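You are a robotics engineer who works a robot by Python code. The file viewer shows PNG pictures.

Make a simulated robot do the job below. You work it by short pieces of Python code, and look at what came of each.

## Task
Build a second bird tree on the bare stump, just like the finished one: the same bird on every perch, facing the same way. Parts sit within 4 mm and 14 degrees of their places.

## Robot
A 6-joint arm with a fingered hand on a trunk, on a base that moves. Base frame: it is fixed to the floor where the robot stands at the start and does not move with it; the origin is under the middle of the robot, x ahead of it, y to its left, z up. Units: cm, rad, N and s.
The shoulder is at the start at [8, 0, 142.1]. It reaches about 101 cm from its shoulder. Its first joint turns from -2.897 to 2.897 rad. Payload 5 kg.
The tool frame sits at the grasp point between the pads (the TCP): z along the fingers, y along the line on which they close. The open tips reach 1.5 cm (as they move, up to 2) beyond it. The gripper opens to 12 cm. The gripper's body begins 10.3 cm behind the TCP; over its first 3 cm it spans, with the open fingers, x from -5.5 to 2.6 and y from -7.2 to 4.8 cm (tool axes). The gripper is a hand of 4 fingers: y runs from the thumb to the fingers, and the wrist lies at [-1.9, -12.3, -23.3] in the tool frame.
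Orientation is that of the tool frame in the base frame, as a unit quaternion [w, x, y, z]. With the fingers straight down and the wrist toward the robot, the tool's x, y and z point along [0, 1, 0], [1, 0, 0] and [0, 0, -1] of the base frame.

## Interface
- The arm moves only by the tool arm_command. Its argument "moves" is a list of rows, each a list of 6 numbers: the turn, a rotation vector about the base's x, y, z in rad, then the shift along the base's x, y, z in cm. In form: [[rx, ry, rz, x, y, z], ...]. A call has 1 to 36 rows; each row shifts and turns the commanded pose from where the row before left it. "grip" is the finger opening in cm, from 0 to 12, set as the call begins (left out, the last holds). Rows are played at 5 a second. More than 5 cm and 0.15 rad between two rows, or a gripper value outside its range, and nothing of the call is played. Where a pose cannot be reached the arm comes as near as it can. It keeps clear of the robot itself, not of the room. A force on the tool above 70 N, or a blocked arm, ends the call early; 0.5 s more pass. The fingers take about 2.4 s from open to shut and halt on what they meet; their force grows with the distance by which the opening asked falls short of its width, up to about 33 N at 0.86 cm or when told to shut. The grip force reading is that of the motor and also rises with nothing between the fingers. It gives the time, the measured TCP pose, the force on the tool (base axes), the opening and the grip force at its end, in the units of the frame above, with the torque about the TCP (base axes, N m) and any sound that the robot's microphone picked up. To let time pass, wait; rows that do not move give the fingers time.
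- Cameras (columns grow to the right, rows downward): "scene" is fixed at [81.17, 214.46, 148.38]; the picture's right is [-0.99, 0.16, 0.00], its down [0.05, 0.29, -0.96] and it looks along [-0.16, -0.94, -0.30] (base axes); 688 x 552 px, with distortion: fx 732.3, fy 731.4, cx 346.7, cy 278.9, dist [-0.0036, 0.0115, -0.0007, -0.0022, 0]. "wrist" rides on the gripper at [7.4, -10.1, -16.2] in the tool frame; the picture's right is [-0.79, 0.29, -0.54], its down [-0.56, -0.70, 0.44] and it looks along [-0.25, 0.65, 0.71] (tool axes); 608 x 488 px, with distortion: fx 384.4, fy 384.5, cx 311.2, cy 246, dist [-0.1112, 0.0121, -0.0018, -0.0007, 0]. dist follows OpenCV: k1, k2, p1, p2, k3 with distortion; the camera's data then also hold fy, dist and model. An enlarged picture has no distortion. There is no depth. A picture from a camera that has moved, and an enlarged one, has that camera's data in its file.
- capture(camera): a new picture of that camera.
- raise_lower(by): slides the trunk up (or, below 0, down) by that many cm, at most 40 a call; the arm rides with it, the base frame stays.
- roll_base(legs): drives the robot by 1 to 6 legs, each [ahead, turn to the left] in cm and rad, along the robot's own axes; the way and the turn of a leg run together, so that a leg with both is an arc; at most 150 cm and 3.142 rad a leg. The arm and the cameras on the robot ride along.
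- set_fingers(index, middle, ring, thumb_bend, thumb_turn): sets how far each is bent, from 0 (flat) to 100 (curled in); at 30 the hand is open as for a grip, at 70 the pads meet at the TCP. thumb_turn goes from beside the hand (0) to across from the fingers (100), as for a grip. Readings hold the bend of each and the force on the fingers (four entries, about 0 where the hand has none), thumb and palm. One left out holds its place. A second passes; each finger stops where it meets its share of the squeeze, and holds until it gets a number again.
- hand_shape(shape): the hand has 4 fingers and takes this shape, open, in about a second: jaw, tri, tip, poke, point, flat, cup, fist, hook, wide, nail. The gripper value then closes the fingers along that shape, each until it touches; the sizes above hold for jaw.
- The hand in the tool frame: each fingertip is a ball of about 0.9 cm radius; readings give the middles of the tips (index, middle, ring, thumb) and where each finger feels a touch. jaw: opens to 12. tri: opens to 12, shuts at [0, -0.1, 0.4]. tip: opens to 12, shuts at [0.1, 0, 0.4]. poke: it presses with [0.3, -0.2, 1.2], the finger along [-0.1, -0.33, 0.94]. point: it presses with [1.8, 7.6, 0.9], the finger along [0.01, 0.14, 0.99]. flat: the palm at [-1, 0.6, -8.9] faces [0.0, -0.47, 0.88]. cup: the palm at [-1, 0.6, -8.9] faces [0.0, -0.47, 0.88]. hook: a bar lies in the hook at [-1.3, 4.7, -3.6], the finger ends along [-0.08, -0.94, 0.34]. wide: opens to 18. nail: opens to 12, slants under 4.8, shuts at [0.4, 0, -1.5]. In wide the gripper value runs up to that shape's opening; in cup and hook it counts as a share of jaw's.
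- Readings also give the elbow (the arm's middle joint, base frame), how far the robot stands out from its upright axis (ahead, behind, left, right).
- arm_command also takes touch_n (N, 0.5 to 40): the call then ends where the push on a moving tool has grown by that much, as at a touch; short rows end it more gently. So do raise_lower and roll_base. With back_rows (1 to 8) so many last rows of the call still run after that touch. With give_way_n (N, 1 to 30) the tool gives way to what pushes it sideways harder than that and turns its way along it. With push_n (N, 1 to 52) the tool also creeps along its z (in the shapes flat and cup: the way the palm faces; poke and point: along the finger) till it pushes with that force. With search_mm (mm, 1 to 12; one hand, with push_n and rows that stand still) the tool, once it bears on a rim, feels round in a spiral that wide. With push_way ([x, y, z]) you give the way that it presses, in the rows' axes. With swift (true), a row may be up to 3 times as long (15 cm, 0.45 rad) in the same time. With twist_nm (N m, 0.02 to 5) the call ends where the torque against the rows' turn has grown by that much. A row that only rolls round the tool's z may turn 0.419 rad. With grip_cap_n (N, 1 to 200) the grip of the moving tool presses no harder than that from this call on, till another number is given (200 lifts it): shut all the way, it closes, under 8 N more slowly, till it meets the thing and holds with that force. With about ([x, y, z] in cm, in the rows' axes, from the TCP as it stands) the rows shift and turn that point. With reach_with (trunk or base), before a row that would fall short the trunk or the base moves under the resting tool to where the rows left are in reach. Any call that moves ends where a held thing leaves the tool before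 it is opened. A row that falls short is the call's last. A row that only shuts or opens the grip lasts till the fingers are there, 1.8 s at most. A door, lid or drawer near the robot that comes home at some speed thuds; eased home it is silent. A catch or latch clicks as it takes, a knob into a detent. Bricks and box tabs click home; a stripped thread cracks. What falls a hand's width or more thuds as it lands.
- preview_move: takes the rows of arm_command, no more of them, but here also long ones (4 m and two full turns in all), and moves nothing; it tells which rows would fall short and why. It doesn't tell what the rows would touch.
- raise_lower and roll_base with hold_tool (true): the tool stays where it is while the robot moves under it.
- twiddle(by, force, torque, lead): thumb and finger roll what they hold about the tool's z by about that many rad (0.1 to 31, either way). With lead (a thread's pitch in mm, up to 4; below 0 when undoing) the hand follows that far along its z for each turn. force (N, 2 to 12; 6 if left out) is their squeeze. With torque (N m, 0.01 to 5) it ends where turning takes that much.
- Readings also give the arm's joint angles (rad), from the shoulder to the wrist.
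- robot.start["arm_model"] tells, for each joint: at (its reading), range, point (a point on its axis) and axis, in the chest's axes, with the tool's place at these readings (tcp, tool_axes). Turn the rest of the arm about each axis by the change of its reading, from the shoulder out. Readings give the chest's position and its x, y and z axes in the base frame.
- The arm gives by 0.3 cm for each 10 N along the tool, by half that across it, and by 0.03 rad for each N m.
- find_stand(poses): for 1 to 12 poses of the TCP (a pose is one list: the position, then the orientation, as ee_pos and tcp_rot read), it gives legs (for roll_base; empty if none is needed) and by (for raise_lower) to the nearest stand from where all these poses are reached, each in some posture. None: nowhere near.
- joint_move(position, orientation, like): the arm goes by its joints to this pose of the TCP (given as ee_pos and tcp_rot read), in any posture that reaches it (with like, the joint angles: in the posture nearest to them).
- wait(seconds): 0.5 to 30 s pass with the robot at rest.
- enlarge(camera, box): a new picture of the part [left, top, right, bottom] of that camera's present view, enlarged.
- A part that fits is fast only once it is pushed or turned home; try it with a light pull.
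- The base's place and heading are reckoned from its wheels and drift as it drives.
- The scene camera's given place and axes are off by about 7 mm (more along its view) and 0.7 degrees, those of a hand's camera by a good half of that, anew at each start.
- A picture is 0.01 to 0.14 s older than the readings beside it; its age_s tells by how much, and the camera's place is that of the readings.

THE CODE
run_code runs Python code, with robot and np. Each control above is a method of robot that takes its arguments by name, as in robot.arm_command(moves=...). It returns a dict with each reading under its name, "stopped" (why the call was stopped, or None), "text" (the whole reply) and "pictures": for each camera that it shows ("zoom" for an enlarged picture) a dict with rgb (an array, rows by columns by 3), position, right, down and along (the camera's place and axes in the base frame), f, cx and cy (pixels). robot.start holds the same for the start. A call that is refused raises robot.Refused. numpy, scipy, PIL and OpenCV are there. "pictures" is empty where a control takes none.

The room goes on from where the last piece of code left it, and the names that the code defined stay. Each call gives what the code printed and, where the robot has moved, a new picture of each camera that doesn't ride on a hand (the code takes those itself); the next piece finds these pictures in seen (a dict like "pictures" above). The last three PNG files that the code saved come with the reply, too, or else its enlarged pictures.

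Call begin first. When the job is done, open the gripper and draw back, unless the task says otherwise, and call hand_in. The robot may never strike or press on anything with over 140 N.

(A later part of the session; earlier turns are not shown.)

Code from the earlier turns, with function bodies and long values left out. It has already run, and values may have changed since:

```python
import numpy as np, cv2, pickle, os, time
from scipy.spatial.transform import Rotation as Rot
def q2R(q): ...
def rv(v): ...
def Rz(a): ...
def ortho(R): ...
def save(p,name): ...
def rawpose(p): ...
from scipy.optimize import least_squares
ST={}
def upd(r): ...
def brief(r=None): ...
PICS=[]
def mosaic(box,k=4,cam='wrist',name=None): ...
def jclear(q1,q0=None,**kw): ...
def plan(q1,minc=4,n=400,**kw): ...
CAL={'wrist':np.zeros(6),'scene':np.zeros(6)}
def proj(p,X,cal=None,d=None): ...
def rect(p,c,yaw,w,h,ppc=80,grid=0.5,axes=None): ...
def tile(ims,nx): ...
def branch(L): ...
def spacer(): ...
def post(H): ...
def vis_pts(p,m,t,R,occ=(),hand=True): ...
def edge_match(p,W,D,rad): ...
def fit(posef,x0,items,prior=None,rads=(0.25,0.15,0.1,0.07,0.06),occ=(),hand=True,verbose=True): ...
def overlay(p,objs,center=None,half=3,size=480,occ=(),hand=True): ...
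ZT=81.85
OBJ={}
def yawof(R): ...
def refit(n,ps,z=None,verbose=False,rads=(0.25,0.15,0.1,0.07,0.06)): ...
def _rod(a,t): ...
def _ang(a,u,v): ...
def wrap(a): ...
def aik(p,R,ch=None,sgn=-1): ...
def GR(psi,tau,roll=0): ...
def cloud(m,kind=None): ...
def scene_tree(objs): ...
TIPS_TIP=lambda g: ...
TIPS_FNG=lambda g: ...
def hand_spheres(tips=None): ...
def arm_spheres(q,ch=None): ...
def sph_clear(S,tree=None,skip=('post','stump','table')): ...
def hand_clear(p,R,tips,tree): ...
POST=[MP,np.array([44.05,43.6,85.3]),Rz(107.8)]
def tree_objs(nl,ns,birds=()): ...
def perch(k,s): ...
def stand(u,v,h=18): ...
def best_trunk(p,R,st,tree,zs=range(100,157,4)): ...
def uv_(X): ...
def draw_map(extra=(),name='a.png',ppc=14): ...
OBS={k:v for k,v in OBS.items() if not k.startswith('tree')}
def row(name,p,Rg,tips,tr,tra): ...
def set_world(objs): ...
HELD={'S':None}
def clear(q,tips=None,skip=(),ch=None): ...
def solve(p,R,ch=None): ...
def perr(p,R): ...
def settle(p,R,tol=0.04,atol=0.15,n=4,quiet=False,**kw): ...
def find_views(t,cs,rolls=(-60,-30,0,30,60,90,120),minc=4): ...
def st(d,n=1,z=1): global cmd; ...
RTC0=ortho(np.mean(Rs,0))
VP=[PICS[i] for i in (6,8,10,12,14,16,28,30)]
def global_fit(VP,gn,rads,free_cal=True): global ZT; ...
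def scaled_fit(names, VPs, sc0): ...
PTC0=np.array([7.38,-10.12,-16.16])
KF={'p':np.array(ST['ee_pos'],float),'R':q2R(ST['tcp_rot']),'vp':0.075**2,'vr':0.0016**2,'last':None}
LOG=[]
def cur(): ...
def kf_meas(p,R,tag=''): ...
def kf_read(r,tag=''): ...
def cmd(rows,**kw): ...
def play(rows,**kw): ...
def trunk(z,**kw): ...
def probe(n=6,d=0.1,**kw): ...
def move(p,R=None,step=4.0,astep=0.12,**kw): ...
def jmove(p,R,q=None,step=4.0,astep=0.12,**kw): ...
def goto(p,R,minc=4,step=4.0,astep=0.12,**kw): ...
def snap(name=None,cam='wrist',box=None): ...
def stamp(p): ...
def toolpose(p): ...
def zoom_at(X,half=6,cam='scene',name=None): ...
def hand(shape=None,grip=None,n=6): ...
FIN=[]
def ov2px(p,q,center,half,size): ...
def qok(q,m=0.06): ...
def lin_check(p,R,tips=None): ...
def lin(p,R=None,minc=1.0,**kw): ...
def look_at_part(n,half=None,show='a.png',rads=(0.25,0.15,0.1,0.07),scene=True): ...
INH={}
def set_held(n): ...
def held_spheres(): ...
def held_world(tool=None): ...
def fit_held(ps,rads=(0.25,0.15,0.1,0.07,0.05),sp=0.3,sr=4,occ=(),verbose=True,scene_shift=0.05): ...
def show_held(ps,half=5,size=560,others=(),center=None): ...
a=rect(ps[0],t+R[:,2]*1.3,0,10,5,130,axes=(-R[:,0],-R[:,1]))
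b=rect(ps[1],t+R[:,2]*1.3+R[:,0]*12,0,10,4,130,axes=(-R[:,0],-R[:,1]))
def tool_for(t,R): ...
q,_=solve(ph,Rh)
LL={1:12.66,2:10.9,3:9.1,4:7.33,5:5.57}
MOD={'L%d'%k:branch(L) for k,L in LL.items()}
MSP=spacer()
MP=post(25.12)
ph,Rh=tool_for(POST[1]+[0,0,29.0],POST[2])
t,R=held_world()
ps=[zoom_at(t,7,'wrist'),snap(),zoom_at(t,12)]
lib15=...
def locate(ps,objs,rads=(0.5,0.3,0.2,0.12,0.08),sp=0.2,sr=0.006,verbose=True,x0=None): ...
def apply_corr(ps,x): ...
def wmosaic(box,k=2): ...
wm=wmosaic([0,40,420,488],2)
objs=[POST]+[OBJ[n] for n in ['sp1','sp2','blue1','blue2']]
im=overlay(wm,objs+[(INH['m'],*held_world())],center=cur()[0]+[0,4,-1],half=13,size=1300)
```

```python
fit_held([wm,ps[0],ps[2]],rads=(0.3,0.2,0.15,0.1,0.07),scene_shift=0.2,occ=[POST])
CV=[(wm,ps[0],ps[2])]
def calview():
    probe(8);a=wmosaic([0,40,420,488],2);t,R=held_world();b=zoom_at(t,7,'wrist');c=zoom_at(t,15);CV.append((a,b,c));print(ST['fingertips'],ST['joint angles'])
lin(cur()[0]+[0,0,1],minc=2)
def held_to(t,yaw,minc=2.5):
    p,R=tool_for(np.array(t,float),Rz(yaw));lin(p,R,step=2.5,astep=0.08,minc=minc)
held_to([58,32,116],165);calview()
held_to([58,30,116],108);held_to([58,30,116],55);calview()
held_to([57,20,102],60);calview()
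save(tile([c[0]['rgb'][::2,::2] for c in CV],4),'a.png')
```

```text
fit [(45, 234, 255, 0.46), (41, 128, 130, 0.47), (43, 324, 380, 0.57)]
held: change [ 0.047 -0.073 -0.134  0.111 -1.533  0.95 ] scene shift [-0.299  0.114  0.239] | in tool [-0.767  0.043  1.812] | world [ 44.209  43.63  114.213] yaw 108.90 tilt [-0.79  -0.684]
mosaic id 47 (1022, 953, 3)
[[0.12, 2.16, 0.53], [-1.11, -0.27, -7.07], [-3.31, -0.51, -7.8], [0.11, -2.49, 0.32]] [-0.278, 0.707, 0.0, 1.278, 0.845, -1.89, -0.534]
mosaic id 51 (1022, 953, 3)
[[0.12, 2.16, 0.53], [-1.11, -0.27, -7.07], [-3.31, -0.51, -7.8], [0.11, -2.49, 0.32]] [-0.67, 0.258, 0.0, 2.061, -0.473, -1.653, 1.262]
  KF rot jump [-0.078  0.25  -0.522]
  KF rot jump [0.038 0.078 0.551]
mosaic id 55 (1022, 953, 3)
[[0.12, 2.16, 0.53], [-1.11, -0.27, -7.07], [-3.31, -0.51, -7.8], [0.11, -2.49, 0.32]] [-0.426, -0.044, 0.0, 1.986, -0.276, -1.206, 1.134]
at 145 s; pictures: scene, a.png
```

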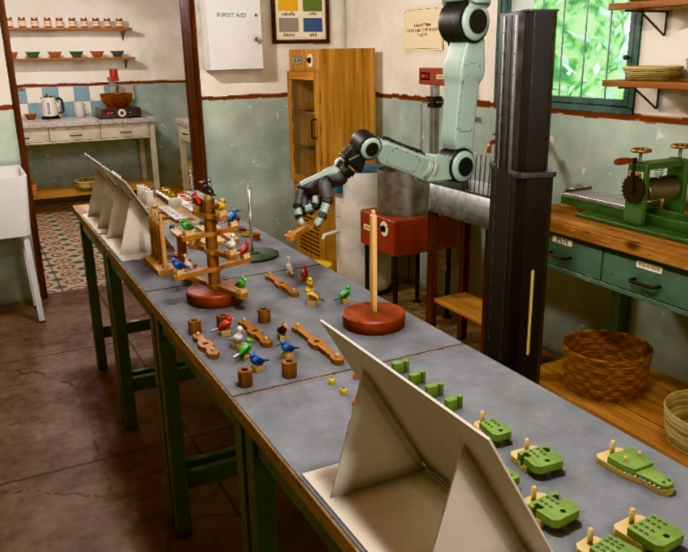

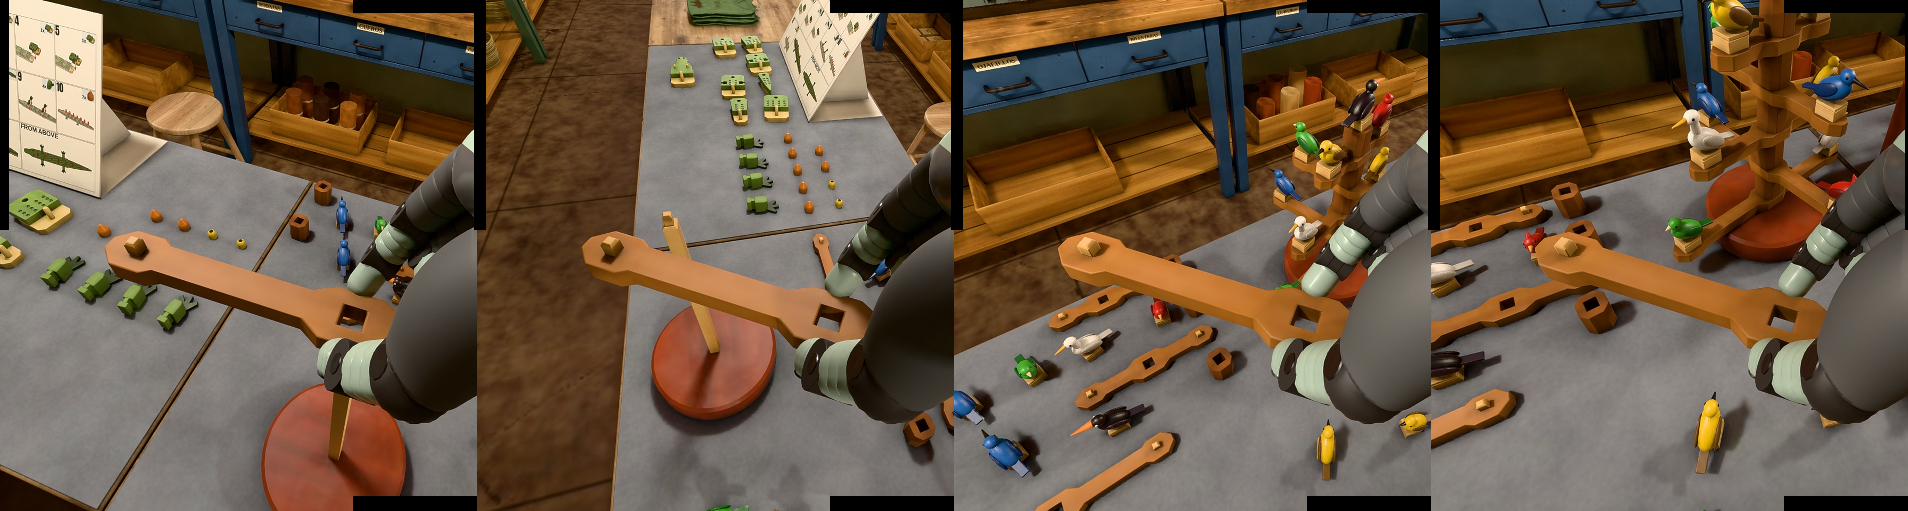

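```python
for p in VP:
    if p['cam']=='wrist':
        a,B=np.array(p['st']['ee_pos'],float),q2R(p['st']['tcp_rot']);c,R=rawpose(p);B2=R@RTC0.T;a2=c-B2@PTC0
        a=(a+a2)/2;B=ortho(B+B2);p['tool']=(a,B);p['_raw']=(a+B@PTC0,B@RTC0);p.pop('d',None)
for p in PICS: p.setdefault('f0',p['f']);p.setdefault('fy0',p.get('fy',p['f']))
groups=[[p] for p in VP if p['cam']=='wrist']+[list(c) for c in CV]+[[PICS[38],PICS[39],PICS[40]]]
nold=7;S8=PICS[8]
gn=[n for n in OBJ]
def gfit(rads,x=None,fs=0.002):
    global ZT
    ng=len(groups);o0=14+6*ng;o1=o0+3*len(gn)
    if x is None: x=np.r_[CAL['wrist'],CAL['scene'],ZT,POST[1][2],np.zeros(6*ng),np.concatenate([[*OBJ[n][1][:2],yawof(OBJ[n][2])] for n in gn]),np.zeros(6),np.zeros(5),0,0,0,0,0]
    x00=x.copy();rod=lambda v:cv2.Rodrigues(np.array(v,float))[0]
    sig=np.array([[.053]*3+[.0012]*3 if i<nold else [.035]*3+[.0008]*3 for i in range(ng)])
    t0,R0=INH['t'].copy(),INH['R'].copy()
    def pose(x,j):
        a=x[o0+3*j:o0+3*j+3];return np.array([a[0],a[1],x[13] if gn[j]=='post' else x[12]]),rod([0,0,np.radians(a[2])])
    def shape(x,n,P):
        P=P.copy()
        if n[0]=='L': P[:,0]+=np.sign(P[:,0])*(np.abs(P[:,0])>3)*x[o1+5+int(n[1])];P[:,2]+=x[o1+13]*(P[:,2]>1.0)
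        elif n[:2]=='sp': P[:,2]*=1+x[o1+14]/3.6
        elif n=='post': P[:,2]*=1+x[o1+15]/25
        return P
    def pr(x,p,g,W):
        if p['cam']=='scene': c,R=rawpose(p) if '_raw' not in p else p['_raw'];k=x[6:12];f=1+x[o1+12]
        else:
            a,B=tool(x,g);c,R=a+B@PTC0,B@RTC0;k=x[:6];f=1+x[o1+11]
        c=c+R@k[:3];R=R@rod(k[3:]);Y=(W-c)@R;n=Y[:,:2]/Y[:,2:]
        if 'dist' in p:
            k1,k2,p1,p2,k3=p['dist'];r2=(n**2).sum(1);u,v=n.T;gg=1+k1*r2+k2*r2*r2;n=np.c_[u*gg+2*p1*u*v+p2*(r2+2*u*u),v*gg+p1*(r2+2*v*v)+2*p2*u*v]
        return n*[p['f0']*f,p['fy0']*f]+[p['cx'],p['cy']]
    T0=[g[0].setdefault('tool0',g[0]['tool']) for g in groups]
    def tool(x,g): d=x[14+6*g:20+6*g];return T0[g][0]+d[:3],rod(d[3:])@T0[g][1]
    def world(x,n,j,g,P):
        P=shape(x,n,P)
        if j<0:
            a,B=tool(x,g);return (P@(rod(x[o1+3:o1+6])@R0).T+t0+x[o1:o1+3])@B.T+a
        t,R=pose(x,j);return P@R.T+t
    def push(x):
        global ZT
        CAL['wrist']=x[:6].copy();CAL['scene']=x[6:12].copy();ZT=x[12]
        for g,G in enumerate(groups):
            for p in G:
                a,B=tool(x,g);p['tool']=(a,B)
                if p['cam']=='wrist': p['_raw']=(a+B@PTC0,B@RTC0)
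        for p in PICS:
            s=1+(x[o1+11] if p['cam']=='wrist' else x[o1+12]);p['f']=p.setdefault('f0',p['f'])*s;p['fy']=p.setdefault('fy0',p['f0'])*s
        for j,n in enumerate(gn): OBJ[n][1],OBJ[n][2]=pose(x,j)
    for rad in rads:
        push(x);M=[]
        for g,p in [(g,p) for g,G in enumerate(groups) for p in G]+[(0,S8)]:
            hw=[(MOD['L1'],*[(a+B@(t0+x[o1:o1+3]),B@rod(x[o1+3:o1+6])@R0) for a,B in [tool(x,g)]][0])] if g>=nold else []
            for j,n in list(enumerate(gn))+([(-1,'L1')] if hw else []):
                if p['cam']=='scene' and p is not S8 and j>=0: continue
                m,t,R=OBJ[n] if j>=0 else hw[0]
                occ=[o for k,o in OBJ.items() if k!=n and (np.linalg.norm(o[1]-t)<16 or k=='post')]+hw+(FIN if p['id'] in (12,14,16) and t[0]>60 else [])
                v=vis_pts(p,m,t,R,occ)
                if v.sum()<12: continue
                W=world(x,n,j,g,m.P[v]);q,nn,ok,w=edge_match(p,W,m.D[v]@R.T,rad)
                if ok.sum()>0.5*v.sum(): M.append((p,g,n,j,m.P[v][ok],q[ok],nn[ok],w[ok]*(0.5 if j<0 and p['cam']=='wrist' else 1)))
        def blk(x,b):
            p,g,n,j,P,q,nn,w=b;return ((pr(x,p,g,world(x,n,j,g,P))-q)*nn).sum(1)
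        def prior(x):
            return np.r_[(x[14:o0].reshape(-1,6)/sig).ravel(),x[:3]/.3,x[3:6]/.006,x[6:9]/1,x[9:12]/.015,((x[o0:o1]-x00[o0:o1]).reshape(-1,3)/[.5,.5,1.5]).ravel(),x[o1:o1+3]/.5,x[o1+3:o1+6]/.05,x[o1+6:o1+11]/.2,x[o1+11:o1+13]/fs,x[o1+13:]/.1]
        for it in range(3):
            N=len(x);Hh=np.zeros((N,N));b=np.zeros(N);E={}
            for bl in M:
                p,g,n,j=bl[:4];e=blk(x,bl);E.setdefault(p['id'],[]).append(e);w=bl[7]**2/(1+0.5*(e/0.7)**2)/4
                idx=list(range(6,12)) if p['cam']=='scene' else list(range(6))
                if p is not S8: idx+=list(range(14+6*g,20+6*g))
                idx+=[12,13]+(list(range(o0+3*j,o0+3*j+3)) if j>=0 else list(range(o1,o1+6)))+list(range(o1+6,N))
                J=[]
                for i in idx:
                    y=x.copy();y[i]+=1e-5;J.append((blk(y,bl)-e)/1e-5)
                J=np.array(J).T;Hh[np.ix_(idx,idx)]+=J.T@(J*w[:,None]);b[idx]+=J.T@(w*e)
            e=prior(x);J=np.array([(prior(x+1e-5*np.eye(N)[i])-e)/1e-5 for i in range(N)]).T;Hh+=J.T@J;b+=J.T@e
            x=x-np.linalg.solve(Hh,b)
        print(rad,[(k,round(float(np.median(np.abs(np.concatenate(e)))),2)) for k,e in E.items()])
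    push(x);sd=np.sqrt(np.diag(np.linalg.inv(Hh)))
    print('cal',x[:14]*([1]*3+[1e3]*3+[1]*3+[1e3]*3+[1,1]));print('sd',sd[:14]*([1]*3+[1e3]*3+[1]*3+[1e3]*3+[1,1]));print(x[14:o0].reshape(-1,6)*[1,1,1,1e3,1e3,1e3]);print('held',x[o1:o1+3],np.degrees(x[o1+3:o1+6]),'dL',x[o1+6:o1+11],'f',x[o1+11:o1+13]*1e3,sd[o1+11:o1+13]*1e3,'dz',x[o1+13:])
    return x
t0_=time.time();XG=gfit((0.4,0.3,0.2,0.12,0.08,0.07),fs=0.01);print(time.time()-t0_)
```

```text
0.4 [(6, 0.43), (10, 0.74), (12, 0.65), (14, 1.66), (16, 1.8), (28, 0.37), (30, 0.49), (45, 0.95), (41, 1.0), (43, 3.44), (47, 0.4), (48, 0.57), (49, 2.22), (51, 0.41), (52, 0.38), (53, 1.95), (55, 0.37), (56, 1.13), (57, 1.32), (38, 2.62), (39, 1.02), (40, 1.57), (8, 0.49)]
0.3 [(6, 0.38), (10, 0.39), (12, 0.34), (14, 0.47), (16, 0.6), (28, 0.32), (30, 0.46), (45, 0.68), (41, 1.34), (43, 0.52), (47, 0.37), (48, 0.5), (49, 0.56), (51, 0.39), (52, 0.34), (53, 0.57), (55, 0.33), (56, 1.31), (57, 0.6), (38, 2.52), (39, 0.38), (40, 1.14), (8, 0.44)]
0.2 [(6, 0.36), (10, 0.33), (12, 0.32), (14, 0.43), (16, 0.39), (28, 0.25), (30, 0.41), (45, 0.27), (41, 0.32), (43, 0.41), (47, 0.34), (48, 0.48), (49, 0.54), (51, 0.36), (52, 0.31), (53, 0.58), (55, 0.3), (56, 1.33), (57, 0.53), (38, 2.49), (39, 0.3), (40, 0.93), (8, 0.4)]
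0.12 [(6, 0.32), (10, 0.29), (12, 0.3), (14, 0.39), (16, 0.35), (28, 0.24), (30, 0.35), (45, 0.26), (41, 0.27), (43, 0.41), (47, 0.33), (48, 0.44), (49, 0.49), (51, 0.32), (52, 0.29), (53, 0.57), (55, 0.28), (56, 1.28), (57, 0.52), (38, 2.59), (39, 0.28), (40, 0.83), (8, 0.38)]
0.08 [(6, 0.31), (10, 0.28), (12, 0.28), (14, 0.39), (16, 0.34), (28, 0.23), (30, 0.33), (45, 0.27), (41, 0.27), (43, 0.41), (47, 0.33), (48, 0.43), (49, 0.45), (51, 0.3), (52, 0.29), (53, 0.61), (55, 0.29), (56, 1.26), (57, 0.5), (38, 1.92), (39, 0.27), (40, 0.78), (8, 0.37)]
0.07 [(6, 0.31), (10, 0.27), (12, 0.28), (14, 0.39), (16, 0.34), (28, 0.22), (30, 0.32), (45, 0.27), (41, 0.27), (43, 0.4), (47, 0.33), (48, 0.42), (49, 0.43), (51, 0.31), (52, 0.28), (53, 0.63), (55, 0.29), (56, 1.29), (57, 0.52), (38, 1.72), (39, 0.28), (40, 0.76), (8, 0.36)]
cal [-0.004 -0.032  0.157  1.37   3.388 -4.937  0.824 -0.165 -0.293 -2.329  6.313 18.962 81.868 85.494]
sd [0.025 0.03  0.049 0.357 0.48  0.6   0.121 0.052 0.398 0.187 0.617 0.273 0.042 0.048]
[[-0.016  0.014  0.023  0.783 -0.313 -0.309]
 [ 0.001  0.098 -0.024  0.728 -0.201  0.346]
 [ 0.063  0.009  0.067  0.462 -1.225 -0.235]
 [-0.078 -0.02  -0.081 -1.198  0.54   0.921]
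 [ 0.055 -0.213 -0.039 -0.286 -1.425 -0.691]
 [ 0.013  0.011 -0.01  -0.98   0.464  1.793]
 [ 0.01   0.063  0.011 -0.156  0.507 -0.262]
 [-0.074  0.1    0.039  0.799  0.436 -0.094]
 [ 0.027  0.015 -0.006  0.713  1.045  0.266]
 [ 0.04  -0.049  0.061 -0.427 -0.357  0.327]
 [ 0.033  0.004  0.064 -0.247  0.385  0.427]
 [-0.046 -0.054 -0.136 -1.144  0.959 -1.013]]
held [ 0.156 -0.146 -0.26 ] [ 1.253 -0.223  0.789] dL [ 0.065  0.028  0.01  -0.019 -0.071] f [-1.326  2.013] [0.707 2.213] dz [-0.062 -0.093 -0.159]
41.946012020111084
at 145 s; pictures: none, as the robot has not moved
```

```python
for p in PICS: p['f']=p['f0'];p['fy']=p['fy0']
BH=1.34;SH=3.56;LL={1:12.7,2:10.9,3:9.1,4:7.3,5:5.5};PH=24.97
MOD={'L%d'%k:branch(L) for k,L in LL.items()};MSP=spacer();MP=post(PH)
for n in OBJ:
    if n[0]=='L': OBJ[n][0]=MOD[n]
    if n[:2]=='sp': OBJ[n][0]=MSP
POST[0]=MP;INH['m']=MOD['L1'];set_world(list(OBJ.values())+FIN);OBS['table']=(60,30,300,0,ZT)
o1=14+6*len(groups)+3*len(gn);INH['t']=INH['t']+XG[o1:o1+3];INH['R']=rv(XG[o1+3:o1+6])@INH['R']
print(POST[1],yawof(POST[2]))
lib16=r'''
def kf_meas(p,R,tag=''):
    e=p-KF['p'];w=Rot.from_matrix(R@KF['R'].T).as_rotvec();LOG.append((ST.get('t'),tag,e,w,np.sqrt(KF['vp'])))
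    if np.linalg.norm(e)>5*np.sqrt(KF['vp']+.08**2)+0.1: print('  KF jump',e);KF['vp']+=1.0
    if np.linalg.norm(w)>5*np.sqrt(KF['vr']+.0018**2)+0.004: print('  KF rot jump',np.degrees(w));KF['vr']+=1e-3
    k=KF['vp']/(KF['vp']+0.08**2);KF['p']=KF['p']+k*e;KF['vp']*=1-k
    k=KF['vr']/(KF['vr']+0.0018**2);KF['R']=rv(k*w)@KF['R'];KF['vr']*=1-k
def tool_for(t,R):
    B=R@INH['R'].T;return t-B@INH['t'],B
def held_to(t,R,minc=2.5,step=2.5,astep=0.08,**kw):
    p,B=tool_for(np.array(t,float),Rz(R) if np.isscalar(R) else R)
    return lin(p,B,step=step,astep=astep,minc=minc,**kw) if minc is not None else move(p,B,step=step,astep=astep,**kw)
def rel_fit(ps,tgt,others=(),rads=(0.25,0.18,0.12,0.08,0.06),sp=0.15,sr=1.5,verbose=True,st=0.1):
    """held part and target in the same pictures. x: in-hand change(6), true tool shift(3), tool turn(3), scene picture shift(3)"""
    m=INH['m'];t0,R0=INH['t'].copy(),INH['R'].copy();c0=np.array([0,0,1.0]);pc=t0+R0@c0;a,B=toolpose(ps[0])
    rod=lambda v:cv2.Rodrigues(np.array(v,float))[0]
    def loc(x):
        R=rod(np.radians(x[3:6]))@R0;return pc+x[:3]-R@c0,R
    fixed=list(tgt)+list(others)
    items=[(p,m,None) for p in ps]+[(p,o[0],o) for p in ps for o in tgt]
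    def posef(x,k):
        p,_,o=items[k];D=rod(x[9:12])
        if o is None:
            t,R=loc(x)
            if p['cam']=='wrist': return a+B@t,B@R
            return a+x[6:9]+D@B@t+x[12:15],D@B@R
        if p['cam']=='wrist': return a+D.T@(o[1]-a-x[6:9]),D.T@o[2]
        return o[1]+x[12:15],o[2]
    x=np.zeros(15)
    for rad in rads:
        hw=(m,*[(a+x[6:9]+B@t,B@R) for t,R in [loc(x)]][0])
        def occf(k): return fixed if items[k][2] is None else [o for o in fixed if o is not items[k][2]]+[hw]
        x=fit2(posef,x,[i[:2] for i in items],lambda x:2*np.r_[x[:3]/sp,x[3:6]/sr,x[6:9]/st,x[9:12]/0.002,x[12:]/0.05],rad,occf,verbose and rad==rads[-1])
    INH['t'],INH['R']=loc(x);held_spheres();INH['sshift']=x[12:15]
    for p in ps:
        p['tool']=(a+x[6:9],rod(x[9:12])@B)
        if p['cam']=='wrist': p['_raw']=(p['tool'][0]+p['tool'][1]@PTC0,p['tool'][1]@RTC0)
    KF['p']=KF['p']+x[6:9];KF['R']=rod(x[9:12])@KF['R'];KF['vp']=0.008**2;KF['vr']=min(KF['vr'],0.0004**2)
    t,R=held_world()
    if verbose: print('in-hand change',x[:6],'tool',x[6:9],np.degrees(x[9:12]),'scene',x[12:],'\n held at',t,'yaw %.2f'%yawof(R),'tilt',np.degrees(R[:2,2]))
    return x
def fit2(posef,x,items,prior,rad,occf,verbose):
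    M=[]
    for k,(p,m) in enumerate(items):
        t,R=posef(x,k);v=vis_pts(p,m,t,R,occf(k))
        if v.sum()<6: continue
        q,n,ok,w=edge_match(p,m.P[v]@R.T+t,m.D[v]@R.T,rad)
        if ok.sum()>3: M.append((k,p,m.P[v][ok],q[ok],n[ok],w[ok],v.sum()))
    def f(x,parts=False):
        o=[]
        for k,p,P,q,n,w,_ in M:
            t,R=posef(x,k);o.append(((proj(p,P@R.T+t)-q)*n).sum(1)*(1 if parts else w))
        if parts: return o
        o=np.concatenate(o);s=max(0.8,rad*12);return np.r_[np.sign(o)*np.sqrt(2*np.log1p(0.5*(o/s)**2))*s,prior(x)]
    x=least_squares(f,x,x_scale='jac',max_nfev=12).x
    if verbose: print('   fit',[(m[1]['id'],len(r),int(m[6]),round(float(np.median(np.abs(r))),2)) for m,r in zip(M,f(x,True))])
    return x
def check(tgt,others=(),wh=7,sh=12,show=(4.5,5),name='a.png',wide=True,**kw):
    t,R=held_world();ps=[zoom_at(t,wh,'wrist'),zoom_at(t,sh)]+([snap()] if wide else [])
    rel_fit(ps,tgt,others,**kw)
    save(tile(show_held(ps[:1],show[0],640,others=tgt)+show_held(ps[1:2],show[1],640,others=tgt),2),name);return ps
'''
open('lib16.py','w').write(lib16); exec(lib16)
held_to([56,24,115],100);held_to(POST[1]+[0,0,29.3],POST[2])
held_to(POST[1]+[0,0,PH+1.0+0.5],POST[2],minc=None,step=1);probe(4)
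ps=check([POST])
print('offset',held_world()[0]-POST[1])
```

```text
[44.134 43.65  85.494] 107.37483123433745
   fit [(58, 125, 129, 0.87), (59, 344, 364, 0.55), (60, 278, 296, 0.4), (58, 136, 136, 0.1), (59, 202, 204, 0.32), (60, 301, 301, 0.22)]
in-hand change [-0.026  0.036  0.083 -0.861 -0.035 -0.79 ] tool [-0.082  0.14   0.122] [0.027 0.074 0.06 ] scene [-0.011  0.004  0.01 ] 
 held at [ 44.117  43.919 111.976] yaw 107.77 tilt [-1.08  -0.338]
offset [-0.017  0.269 26.483]
at 153 s; pictures: scene, a.png
```

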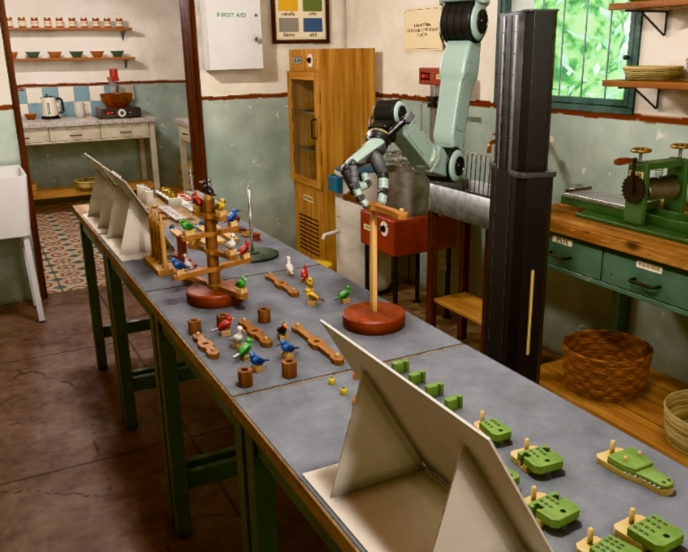

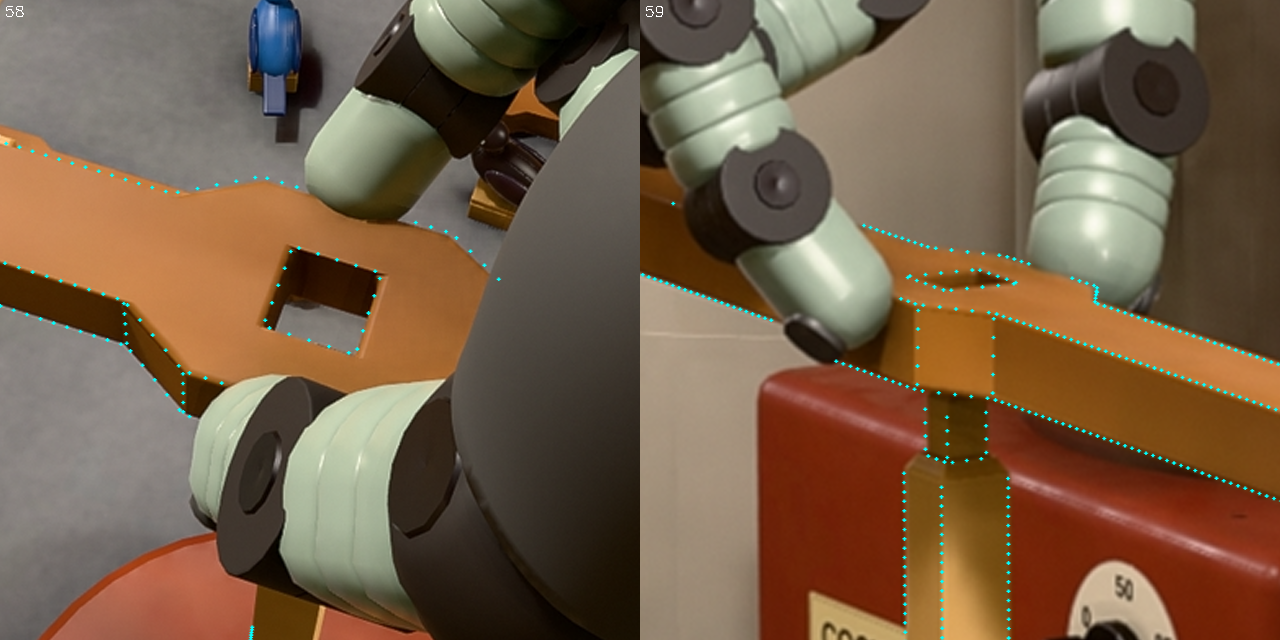

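```python
held_to(POST[1]+[0,0,PH+1.4],POST[2],minc=None,step=0.5)
r=held_to(POST[1]+[0,0,PH+0.15],POST[2],minc=None,step=0.3,touch_n=2);brief()
ps=check([POST],wh=5,show=(2.5,4),sr=3)
print('offset',held_world()[0]-POST[1])
```

```text
t 154.8 pos [44.22, 43.27, 112.41] F [0.3, -0.5, -0.8] T [0.01, -0.01, 0.0] open 2.87 gf 5.8 ff [5.4, 0.0, 0.0, 0.0, 5.3, 0.1] stop None
   fit [(61, 94, 97, 0.83), (62, 342, 361, 0.6), (63, 276, 296, 0.31), (61, 8, 10, 0.37), (62, 210, 211, 0.32), (63, 258, 258, 0.3)]
in-hand change [-0.028  0.026  0.068 -0.004  0.088 -0.03 ] tool [-0.128 -0.058  0.052] [-0.072 -0.042 -0.007] scene [-0.018  0.001  0.008] 
 held at [ 44.026  43.603 110.592] yaw 107.38 tilt [-0.052 -0.022]
offset [-0.108 -0.047 25.098]
at 155 s; pictures: scene, a.png
```

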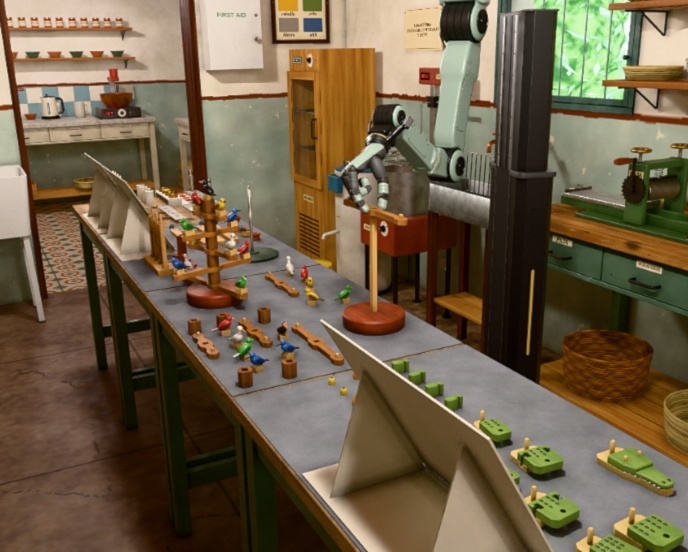

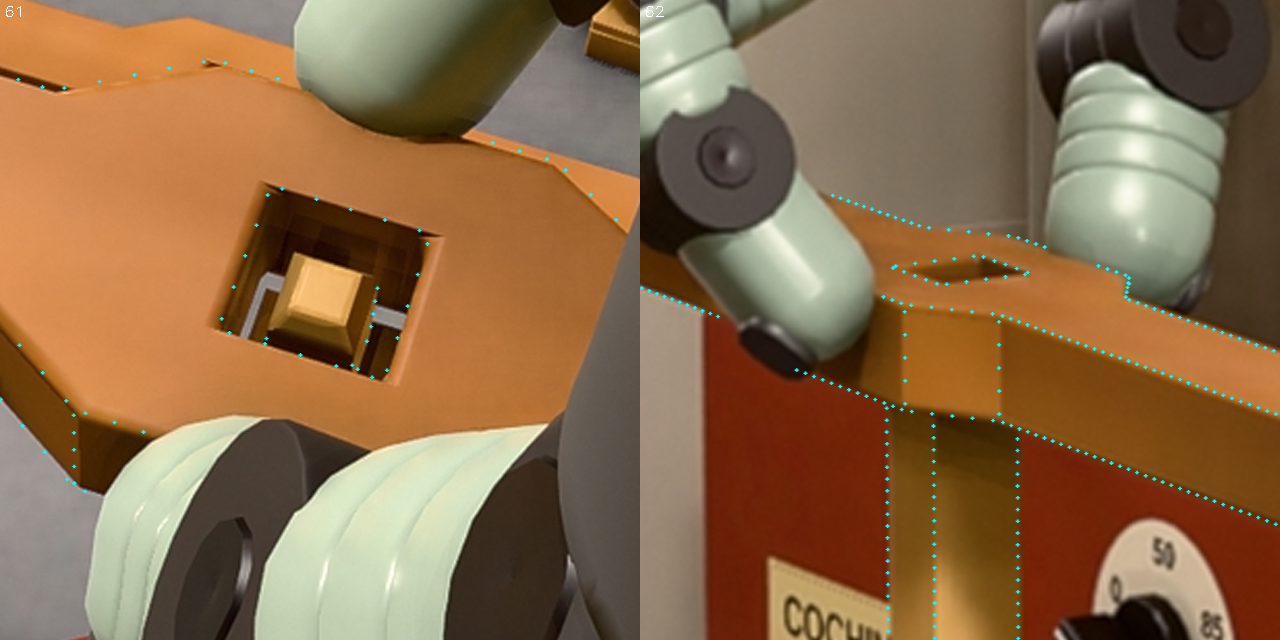

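```python
def stat(r=None):
    r=r or ST;t,R=held_world();print('z %.2f'%(t[2]-POST[1][2]),'off',t[:2]-POST[1][:2],'F',r.get('mean force',r['contact_force']),'T',r['torque'],'ff',r['finger forces'][0],r['finger forces'][4],'tips',r['fingertips'][0],r['fingertips'][3],r['stopped'])
held_to(POST[1]+[0,0,PH+0.1],POST[2],minc=None,step=0.3)
for i in range(3):
    r=cmd([[0,0,0,0,0,-0.25]]*4+[[0]*6]*3,touch_n=2.5);stat()
    if r['stopped']: break
ps=check([POST],wh=5,show=(3.5,4),sr=3)
print('offset',held_world()[0]-POST[1])
```

```text
z 24.07 off [ 0.005 -0.003] F [0.06, 0.05, 0.08] T [-0.02, -0.02, -0.02] ff 5.5 5.3 tips [0.08, 2.12, 0.52] [0.11, -2.49, 0.32] None
z 23.07 off [ 0.01  -0.004] F [-0.66, 0.24, -0.44] T [0.01, 0.04, -0.02] ff 5.2 5.7 tips [0.08, 2.12, 0.52] [0.11, -2.49, 0.32] None
z 22.07 off [ 0.012 -0.003] F [-0.14, 0.17, -0.57] T [0.01, 0.03, -0.02] ff 5.4 5.4 tips [0.08, 2.12, 0.52] [0.11, -2.49, 0.32] None
   fit [(64, 87, 88, 0.96), (65, 331, 350, 0.59), (66, 269, 287, 0.28), (64, 59, 59, 0.44), (65, 258, 260, 0.34), (66, 254, 254, 0.35)]
in-hand change [-0.026  0.018  0.05  -0.044  0.222 -0.002] tool [-0.004 -0.018  0.006] [-0.054  0.005  0.016] scene [-0.018  0.003  0.009] 
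 held at [ 44.159  43.636 107.505] yaw 107.35 tilt [-0.001 -0.198]
offset [ 0.025 -0.014 22.011]
at 160 s; pictures: scene, a.png
```

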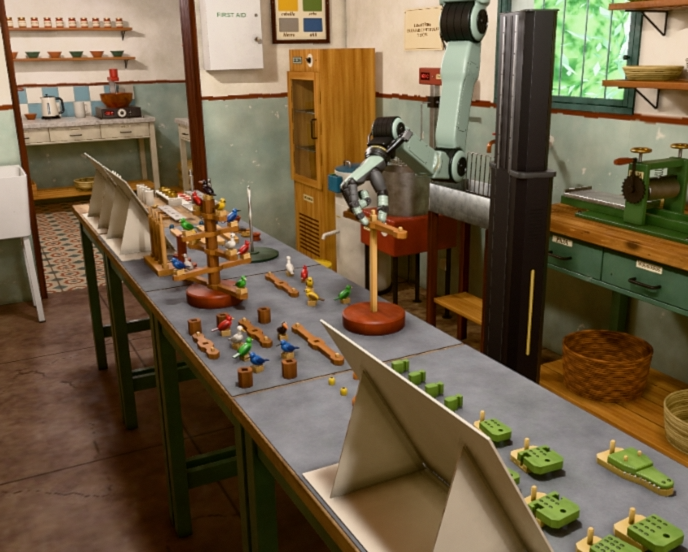

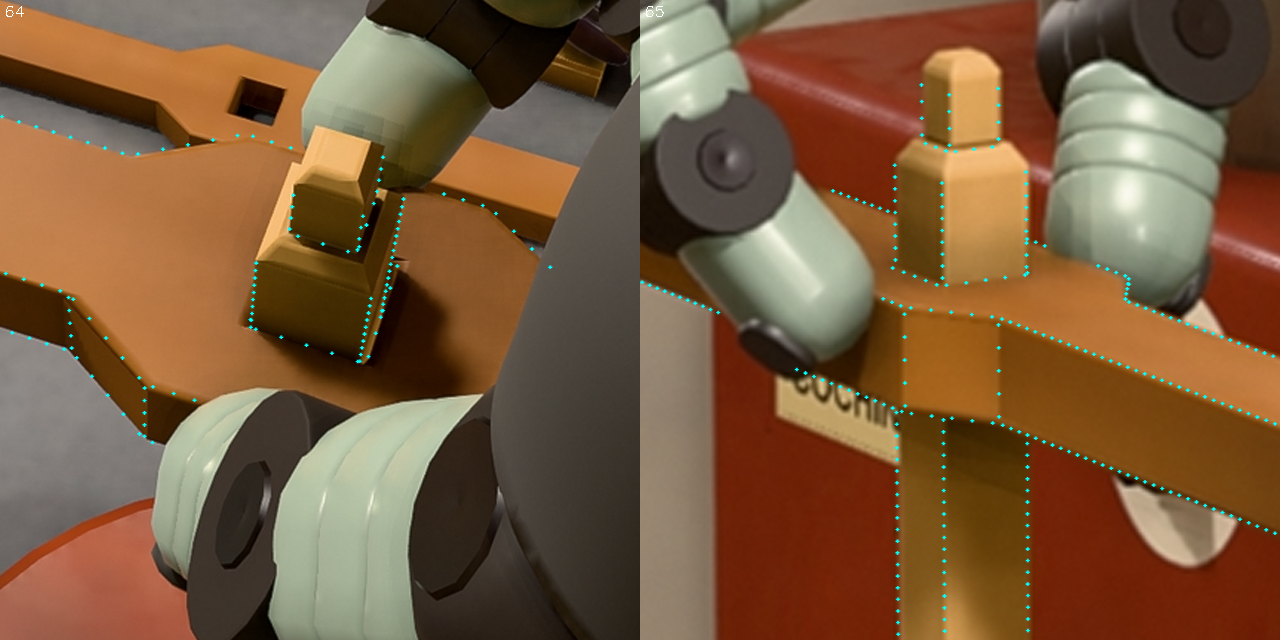

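```python
hs=HELD['S'];HELD['S']=None
for z in (20,15,10,5,0.3):
    p,B=tool_for(POST[1]+[0,0,z],POST[2]);q=aik(p,B);print(z,q,clear(q))
HELD['S']=hs
for i in range(3):
    r=cmd([[0,0,0,0,0,-0.5]]*8+[[0]*6]*3,touch_n=2.5);stat()
    if r['stopped']: break
ps=check([POST],wh=7,show=(4,12),sr=3,sh=15)
print('offset',held_world()[0]-POST[1])
```

```text
20 [-0.765  0.082  0.     1.938  0.084 -1.234  0.655] (0.6260936894547587, 'parts')
15 [-0.765  0.05   0.     1.825  0.09  -1.089  0.641] (0.6251515595900284, 'parts')
10 [-0.765  0.036  0.     1.695  0.098 -0.945  0.625] (0.639071687449909, 'parts')
5 [-0.765  0.039  0.     1.545  0.111 -0.799  0.605] (0.6109946715203131, 'parts')
0.3 [-0.765  0.06   0.     1.381  0.131 -0.657  0.579] (0.6268491322734632, 'parts')
z 20.13 off [0.136 0.004] F [-0.14, 0.17, -0.57] T [0.0, -0.01, 0.01] ff 5.3 5.3 tips [0.08, 2.12, 0.52] [0.11, -2.49, 0.32] stopped in row 6: the force on the tool changed by as much as was asked; the commanded pose now lies on the row's line, as far along as the tool got
   fit [(67, 112, 113, 0.78), (68, 328, 343, 0.54), (69, 267, 283, 0.32), (67, 228, 229, 0.14), (68, 309, 311, 0.29), (69, 245, 250, 0.22)]
in-hand change [ 0.047 -0.031 -0.036 -0.03   0.168  0.078] tool [-0.065  0.027  0.046] [-0.023  0.02   0.019] scene [ 0.016 -0.004  0.017] 
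 held at [ 44.161  43.632 105.602] yaw 107.24 tilt [ 0.033 -0.408]
offset [ 0.026 -0.018 20.108]
at 162 s; pictures: scene, a.png
```

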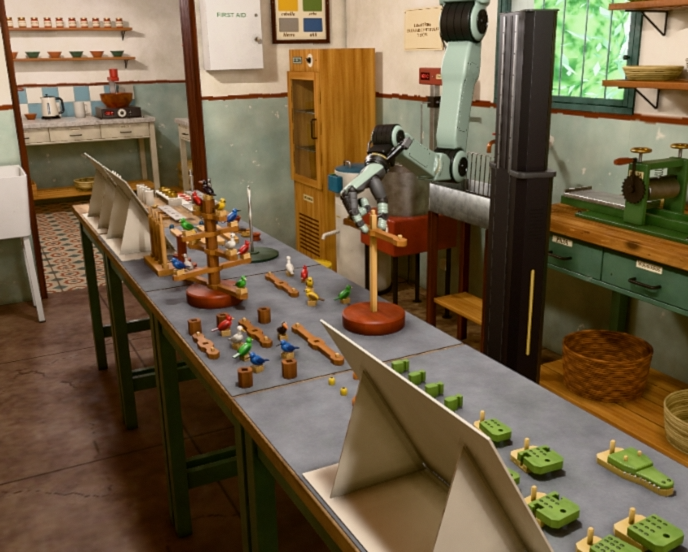

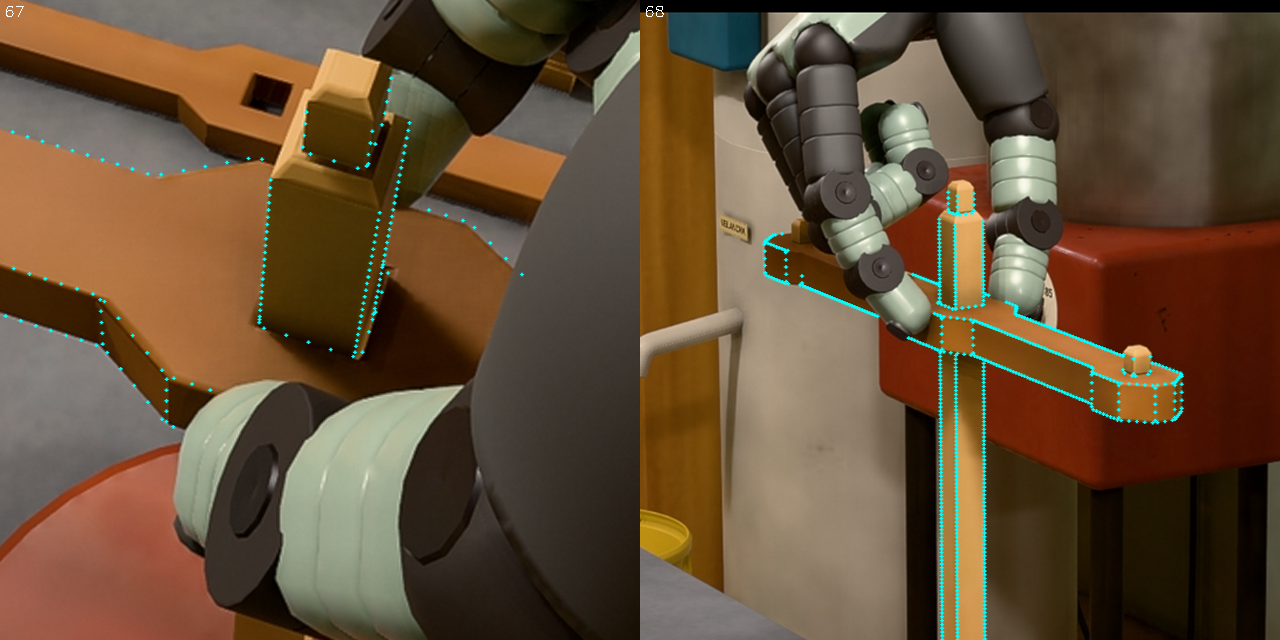

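```python
lib17=r'''
def cmd(rows,**kw):
    rows=[[float(v) for v in r] for r in rows];r=upd(robot.arm_command(moves=rows,**kw));A=np.array(rows)
    if 'mean force' not in r: ST.pop('mean force',None)
    if 'touch' not in r: ST.pop('touch',None)
    p0,R0=cur();d=np.linalg.norm(A[:,3:],axis=1).sum();w=np.linalg.norm(A[:,:3],axis=1).sum();tot=A[:,3:].sum(0);L=np.linalg.norm(tot)
    if r['stopped'] and 'on the row' in r['stopped'] and L>0.98*d>0 and w<0.03:
        s=np.clip((np.array(r['ee_pos'])-p0)@tot/L**2,0,1);KF['p']=p0+tot*s;KF['R']=rv(A[:,:3].sum(0)*s)@R0;KF['vp']+=0.03**2;KF['last']=np.array(r['ee_pos'],float)
    else:
        for a in A: KF['p']=KF['p']+a[3:];KF['R']=rv(a[:3])@KF['R']
        KF['vp']+=(0.002*d+0.03*w)**2+0.003**2;KF['vr']+=(0.00004*d+0.001*w)**2+0.0001**2
        if r['stopped'] or 'push_n' in kw or 'give_way_n' in kw: KF['vp']+=100;KF['vr']+=1e-2*(w>0.02)+0.001**2
        kf_read(r,'cmd')
    extra=[l for l in r['text'].split('\n') if any(k in l.lower() for k in ('sound','heard','thud','click','left the'))]
    if extra: print('NOTE',extra)
    return r
def stat(r=None):
    r=r or ST;t,R=held_world();print('z %.2f'%(t[2]-POST[1][2]),'off',t[:2]-POST[1][:2],'F',r.get('mean force',r['contact_force']),'T',r['torque'],'ff',r['finger forces'][0],r['finger forces'][4],'tips',r['fingertips'][0],r['fingertips'][3],(r['stopped'] or '')[:30])
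def slide(z,chunk=4.0,step=0.4,touch=4):
    while True:
        t,R=held_world();dz=t[2]-POST[1][2]-z
        if dz<0.03: return True
        d=min(dz,chunk);n=int(np.ceil(d/step));r=cmd([[0,0,0,0,0,-d/n]]*n+[[0]*6]*3,touch_n=touch);stat()
        if r['stopped']: return False
'''
open('lib17.py','w').write(lib17); exec(lib17)
slide(10)
ps=check([POST],wh=7,show=(5,12),sr=3,sh=15)
print('offset',held_world()[0]-POST[1])
```

```text
z 16.11 off [ 0.03  -0.019] F [0.11, 0.27, -0.15] T [0.02, 0.01, -0.01] ff 5.5 5.3 tips [0.08, 2.12, 0.52] [0.11, -2.49, 0.32] 
z 12.10 off [ 0.035 -0.018] F [-0.14, -0.08, -0.73] T [0.0, 0.0, -0.01] ff 5.5 5.3 tips [0.1, 2.19, 0.57] [0.11, -2.49, 0.32] 
z 10.00 off [ 0.04  -0.019] F [-0.42, 0.11, -0.4] T [-0.03, 0.01, 0.0] ff 5.4 5.7 tips [0.1, 2.19, 0.57] [0.11, -2.49, 0.32] 
   fit [(70, 116, 117, 0.8), (71, 327, 344, 0.45), (72, 271, 287, 0.33), (70, 145, 145, 0.27), (71, 412, 414, 0.34), (72, 282, 289, 0.24)]
in-hand change [-0.02   0.001 -0.011 -0.215  0.11  -0.252] tool [-0.042  0.045 -0.072] [0.022 0.085 0.033] scene [ 0.043 -0.005  0.004] 
 held at [44.146 43.658 95.414] yaw 107.37 tilt [-0.168 -0.645]
offset [0.011 0.008 9.921]
at 170 s; pictures: scene, a.png
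```

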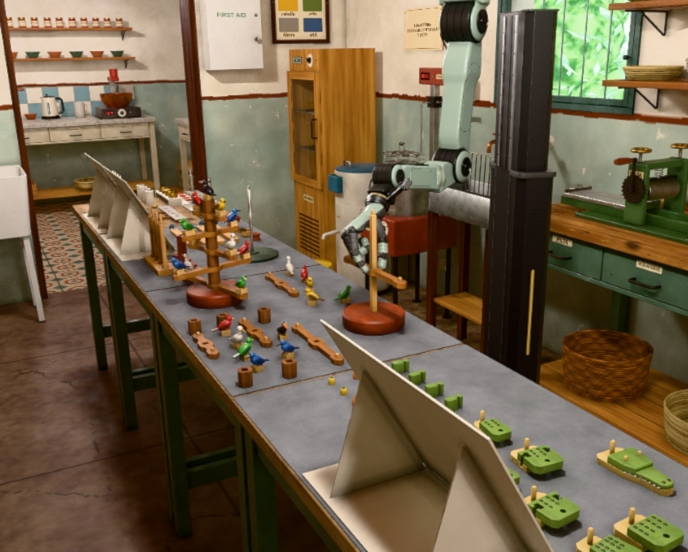

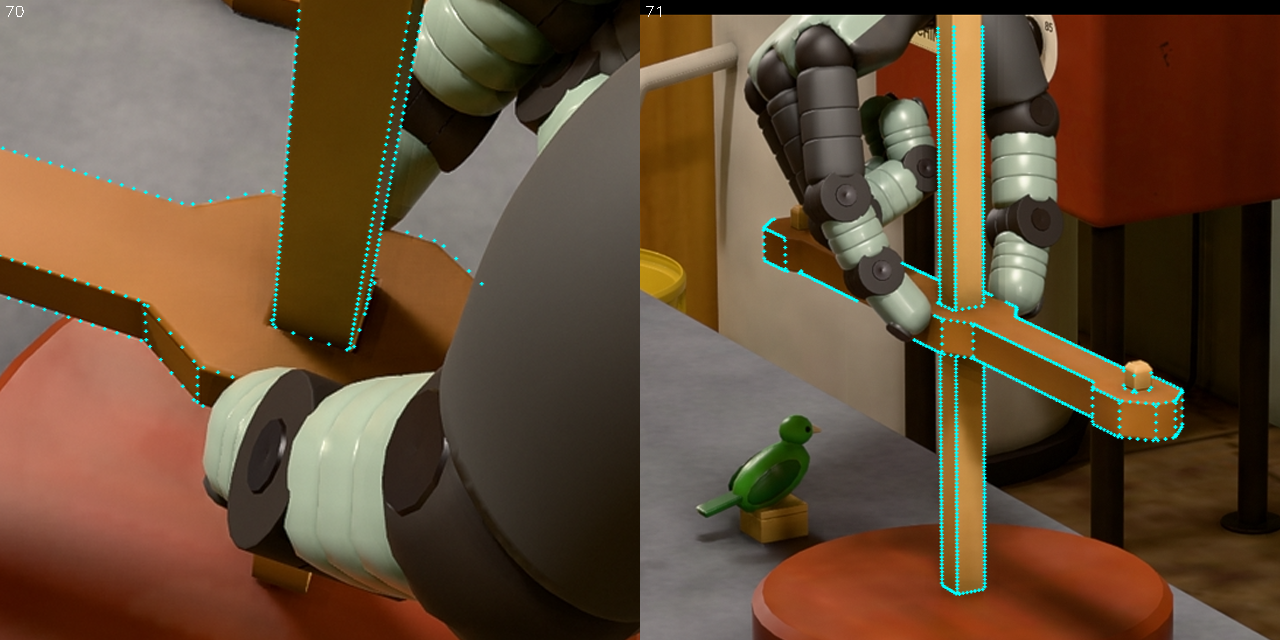

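```python
def seat(z0,maxd=0.6,thr=1.3,step=0.08):
    for i in range(int(maxd/step)):
        r=cmd([[0,0,0,0,0,-step]]+[[0]*6]*5);stat()
        if r['mean force'][2]>thr: return True
    return False
ok=slide(0.25)
if ok: print(seat(0))
```

```text
z 5.92 off [0.015 0.007] F [0.36, 0.45, -0.83] T [-0.01, -0.03, 0.02] ff 5.5 5.2 tips [0.1, 2.19, 0.57] [0.11, -2.49, 0.32] 
z 1.92 off [0.019 0.005] F [-0.05, -0.31, -0.37] T [0.03, 0.03, 0.01] ff 5.1 5.3 tips [0.17, 2.17, 0.52] [0.11, -2.49, 0.32] 
z 0.25 off [0.023 0.004] F [-0.28, -0.18, 0.11] T [0.03, 0.0, 0.01] ff 2.1 2.3 tips [0.1, 2.14, 0.49] [0.11, -2.49, 0.32] 
z 0.17 off [0.026 0.004] F [0.08, -0.19, 1.66] T [0.01, 0.02, 0.0] ff 2.3 2.8 tips [0.1, 2.14, 0.49] [0.11, -2.49, 0.32] 
True
at 179 s; pictures: scene
```

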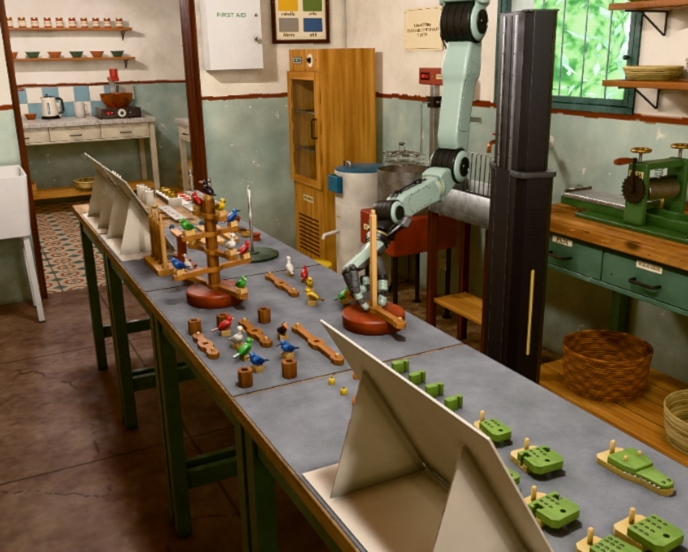

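```python
cmd([[0,0,0,0,0,0.08],[0]*6]);t,R=held_world();OBJ['L1']=[INH['m'],np.r_[POST[1]],POST[2].copy()]
hand(grip=4.6,n=6);HELD['S']=None;INH['m']=None;set_world(list(OBJ.values())+FIN)
p,B=cur();move(p+[0,0,0.6],step=0.3,touch_n=4)
lin(cur()[0]-B[:,2]*7,step=1.5,minc=0.1);brief()
ps=look_at_part('L1',half=12)
x=fit(lambda x,k:(x[:3],Rz(x[3])),[*POST[1],yawof(POST[2])],[(p,MP) for p in ps],occ=[OBJ['L1']]);print(x,POST[1])
```

```text
hand tip 4.67 [54.0, 93.0, 95.0, 55.0, 100.0] [[0.01, 3.35, 0.46], [-1.12, -0.49, -5.62], [-3.28, -0.83, -6.59], [-0.02, -3.29, 0.27]]
t 183.9 pos [45.52, 40.0, 94.24] F [0.4, 1.4, 0.7] T [0.0, -0.04, 0.01] open 4.67 gf 0.1 ff [0.0, 0.0, 0.1, 0.1, 0.0, 0.1] stop None
   fit [(73, 259, 271, 0.34), (74, 461, 484, 0.33)]
L1 [ 44.243  43.782  85.516 107.126] moved [ 0.109  0.132  0.023 -0.249]
Traceback (most recent call last):
  File "code51", line 7, in <module>
    x=fit(lambda x,k:(x[:3],Rz(x[3])),[*POST[1],yawof(POST[2])],[(p,MP) for p in ps],occ=[OBJ['L1']]);print(x,POST[1])
ValueError: need at least one array to concatenate
at 184 s; pictures: scene, a.png
```

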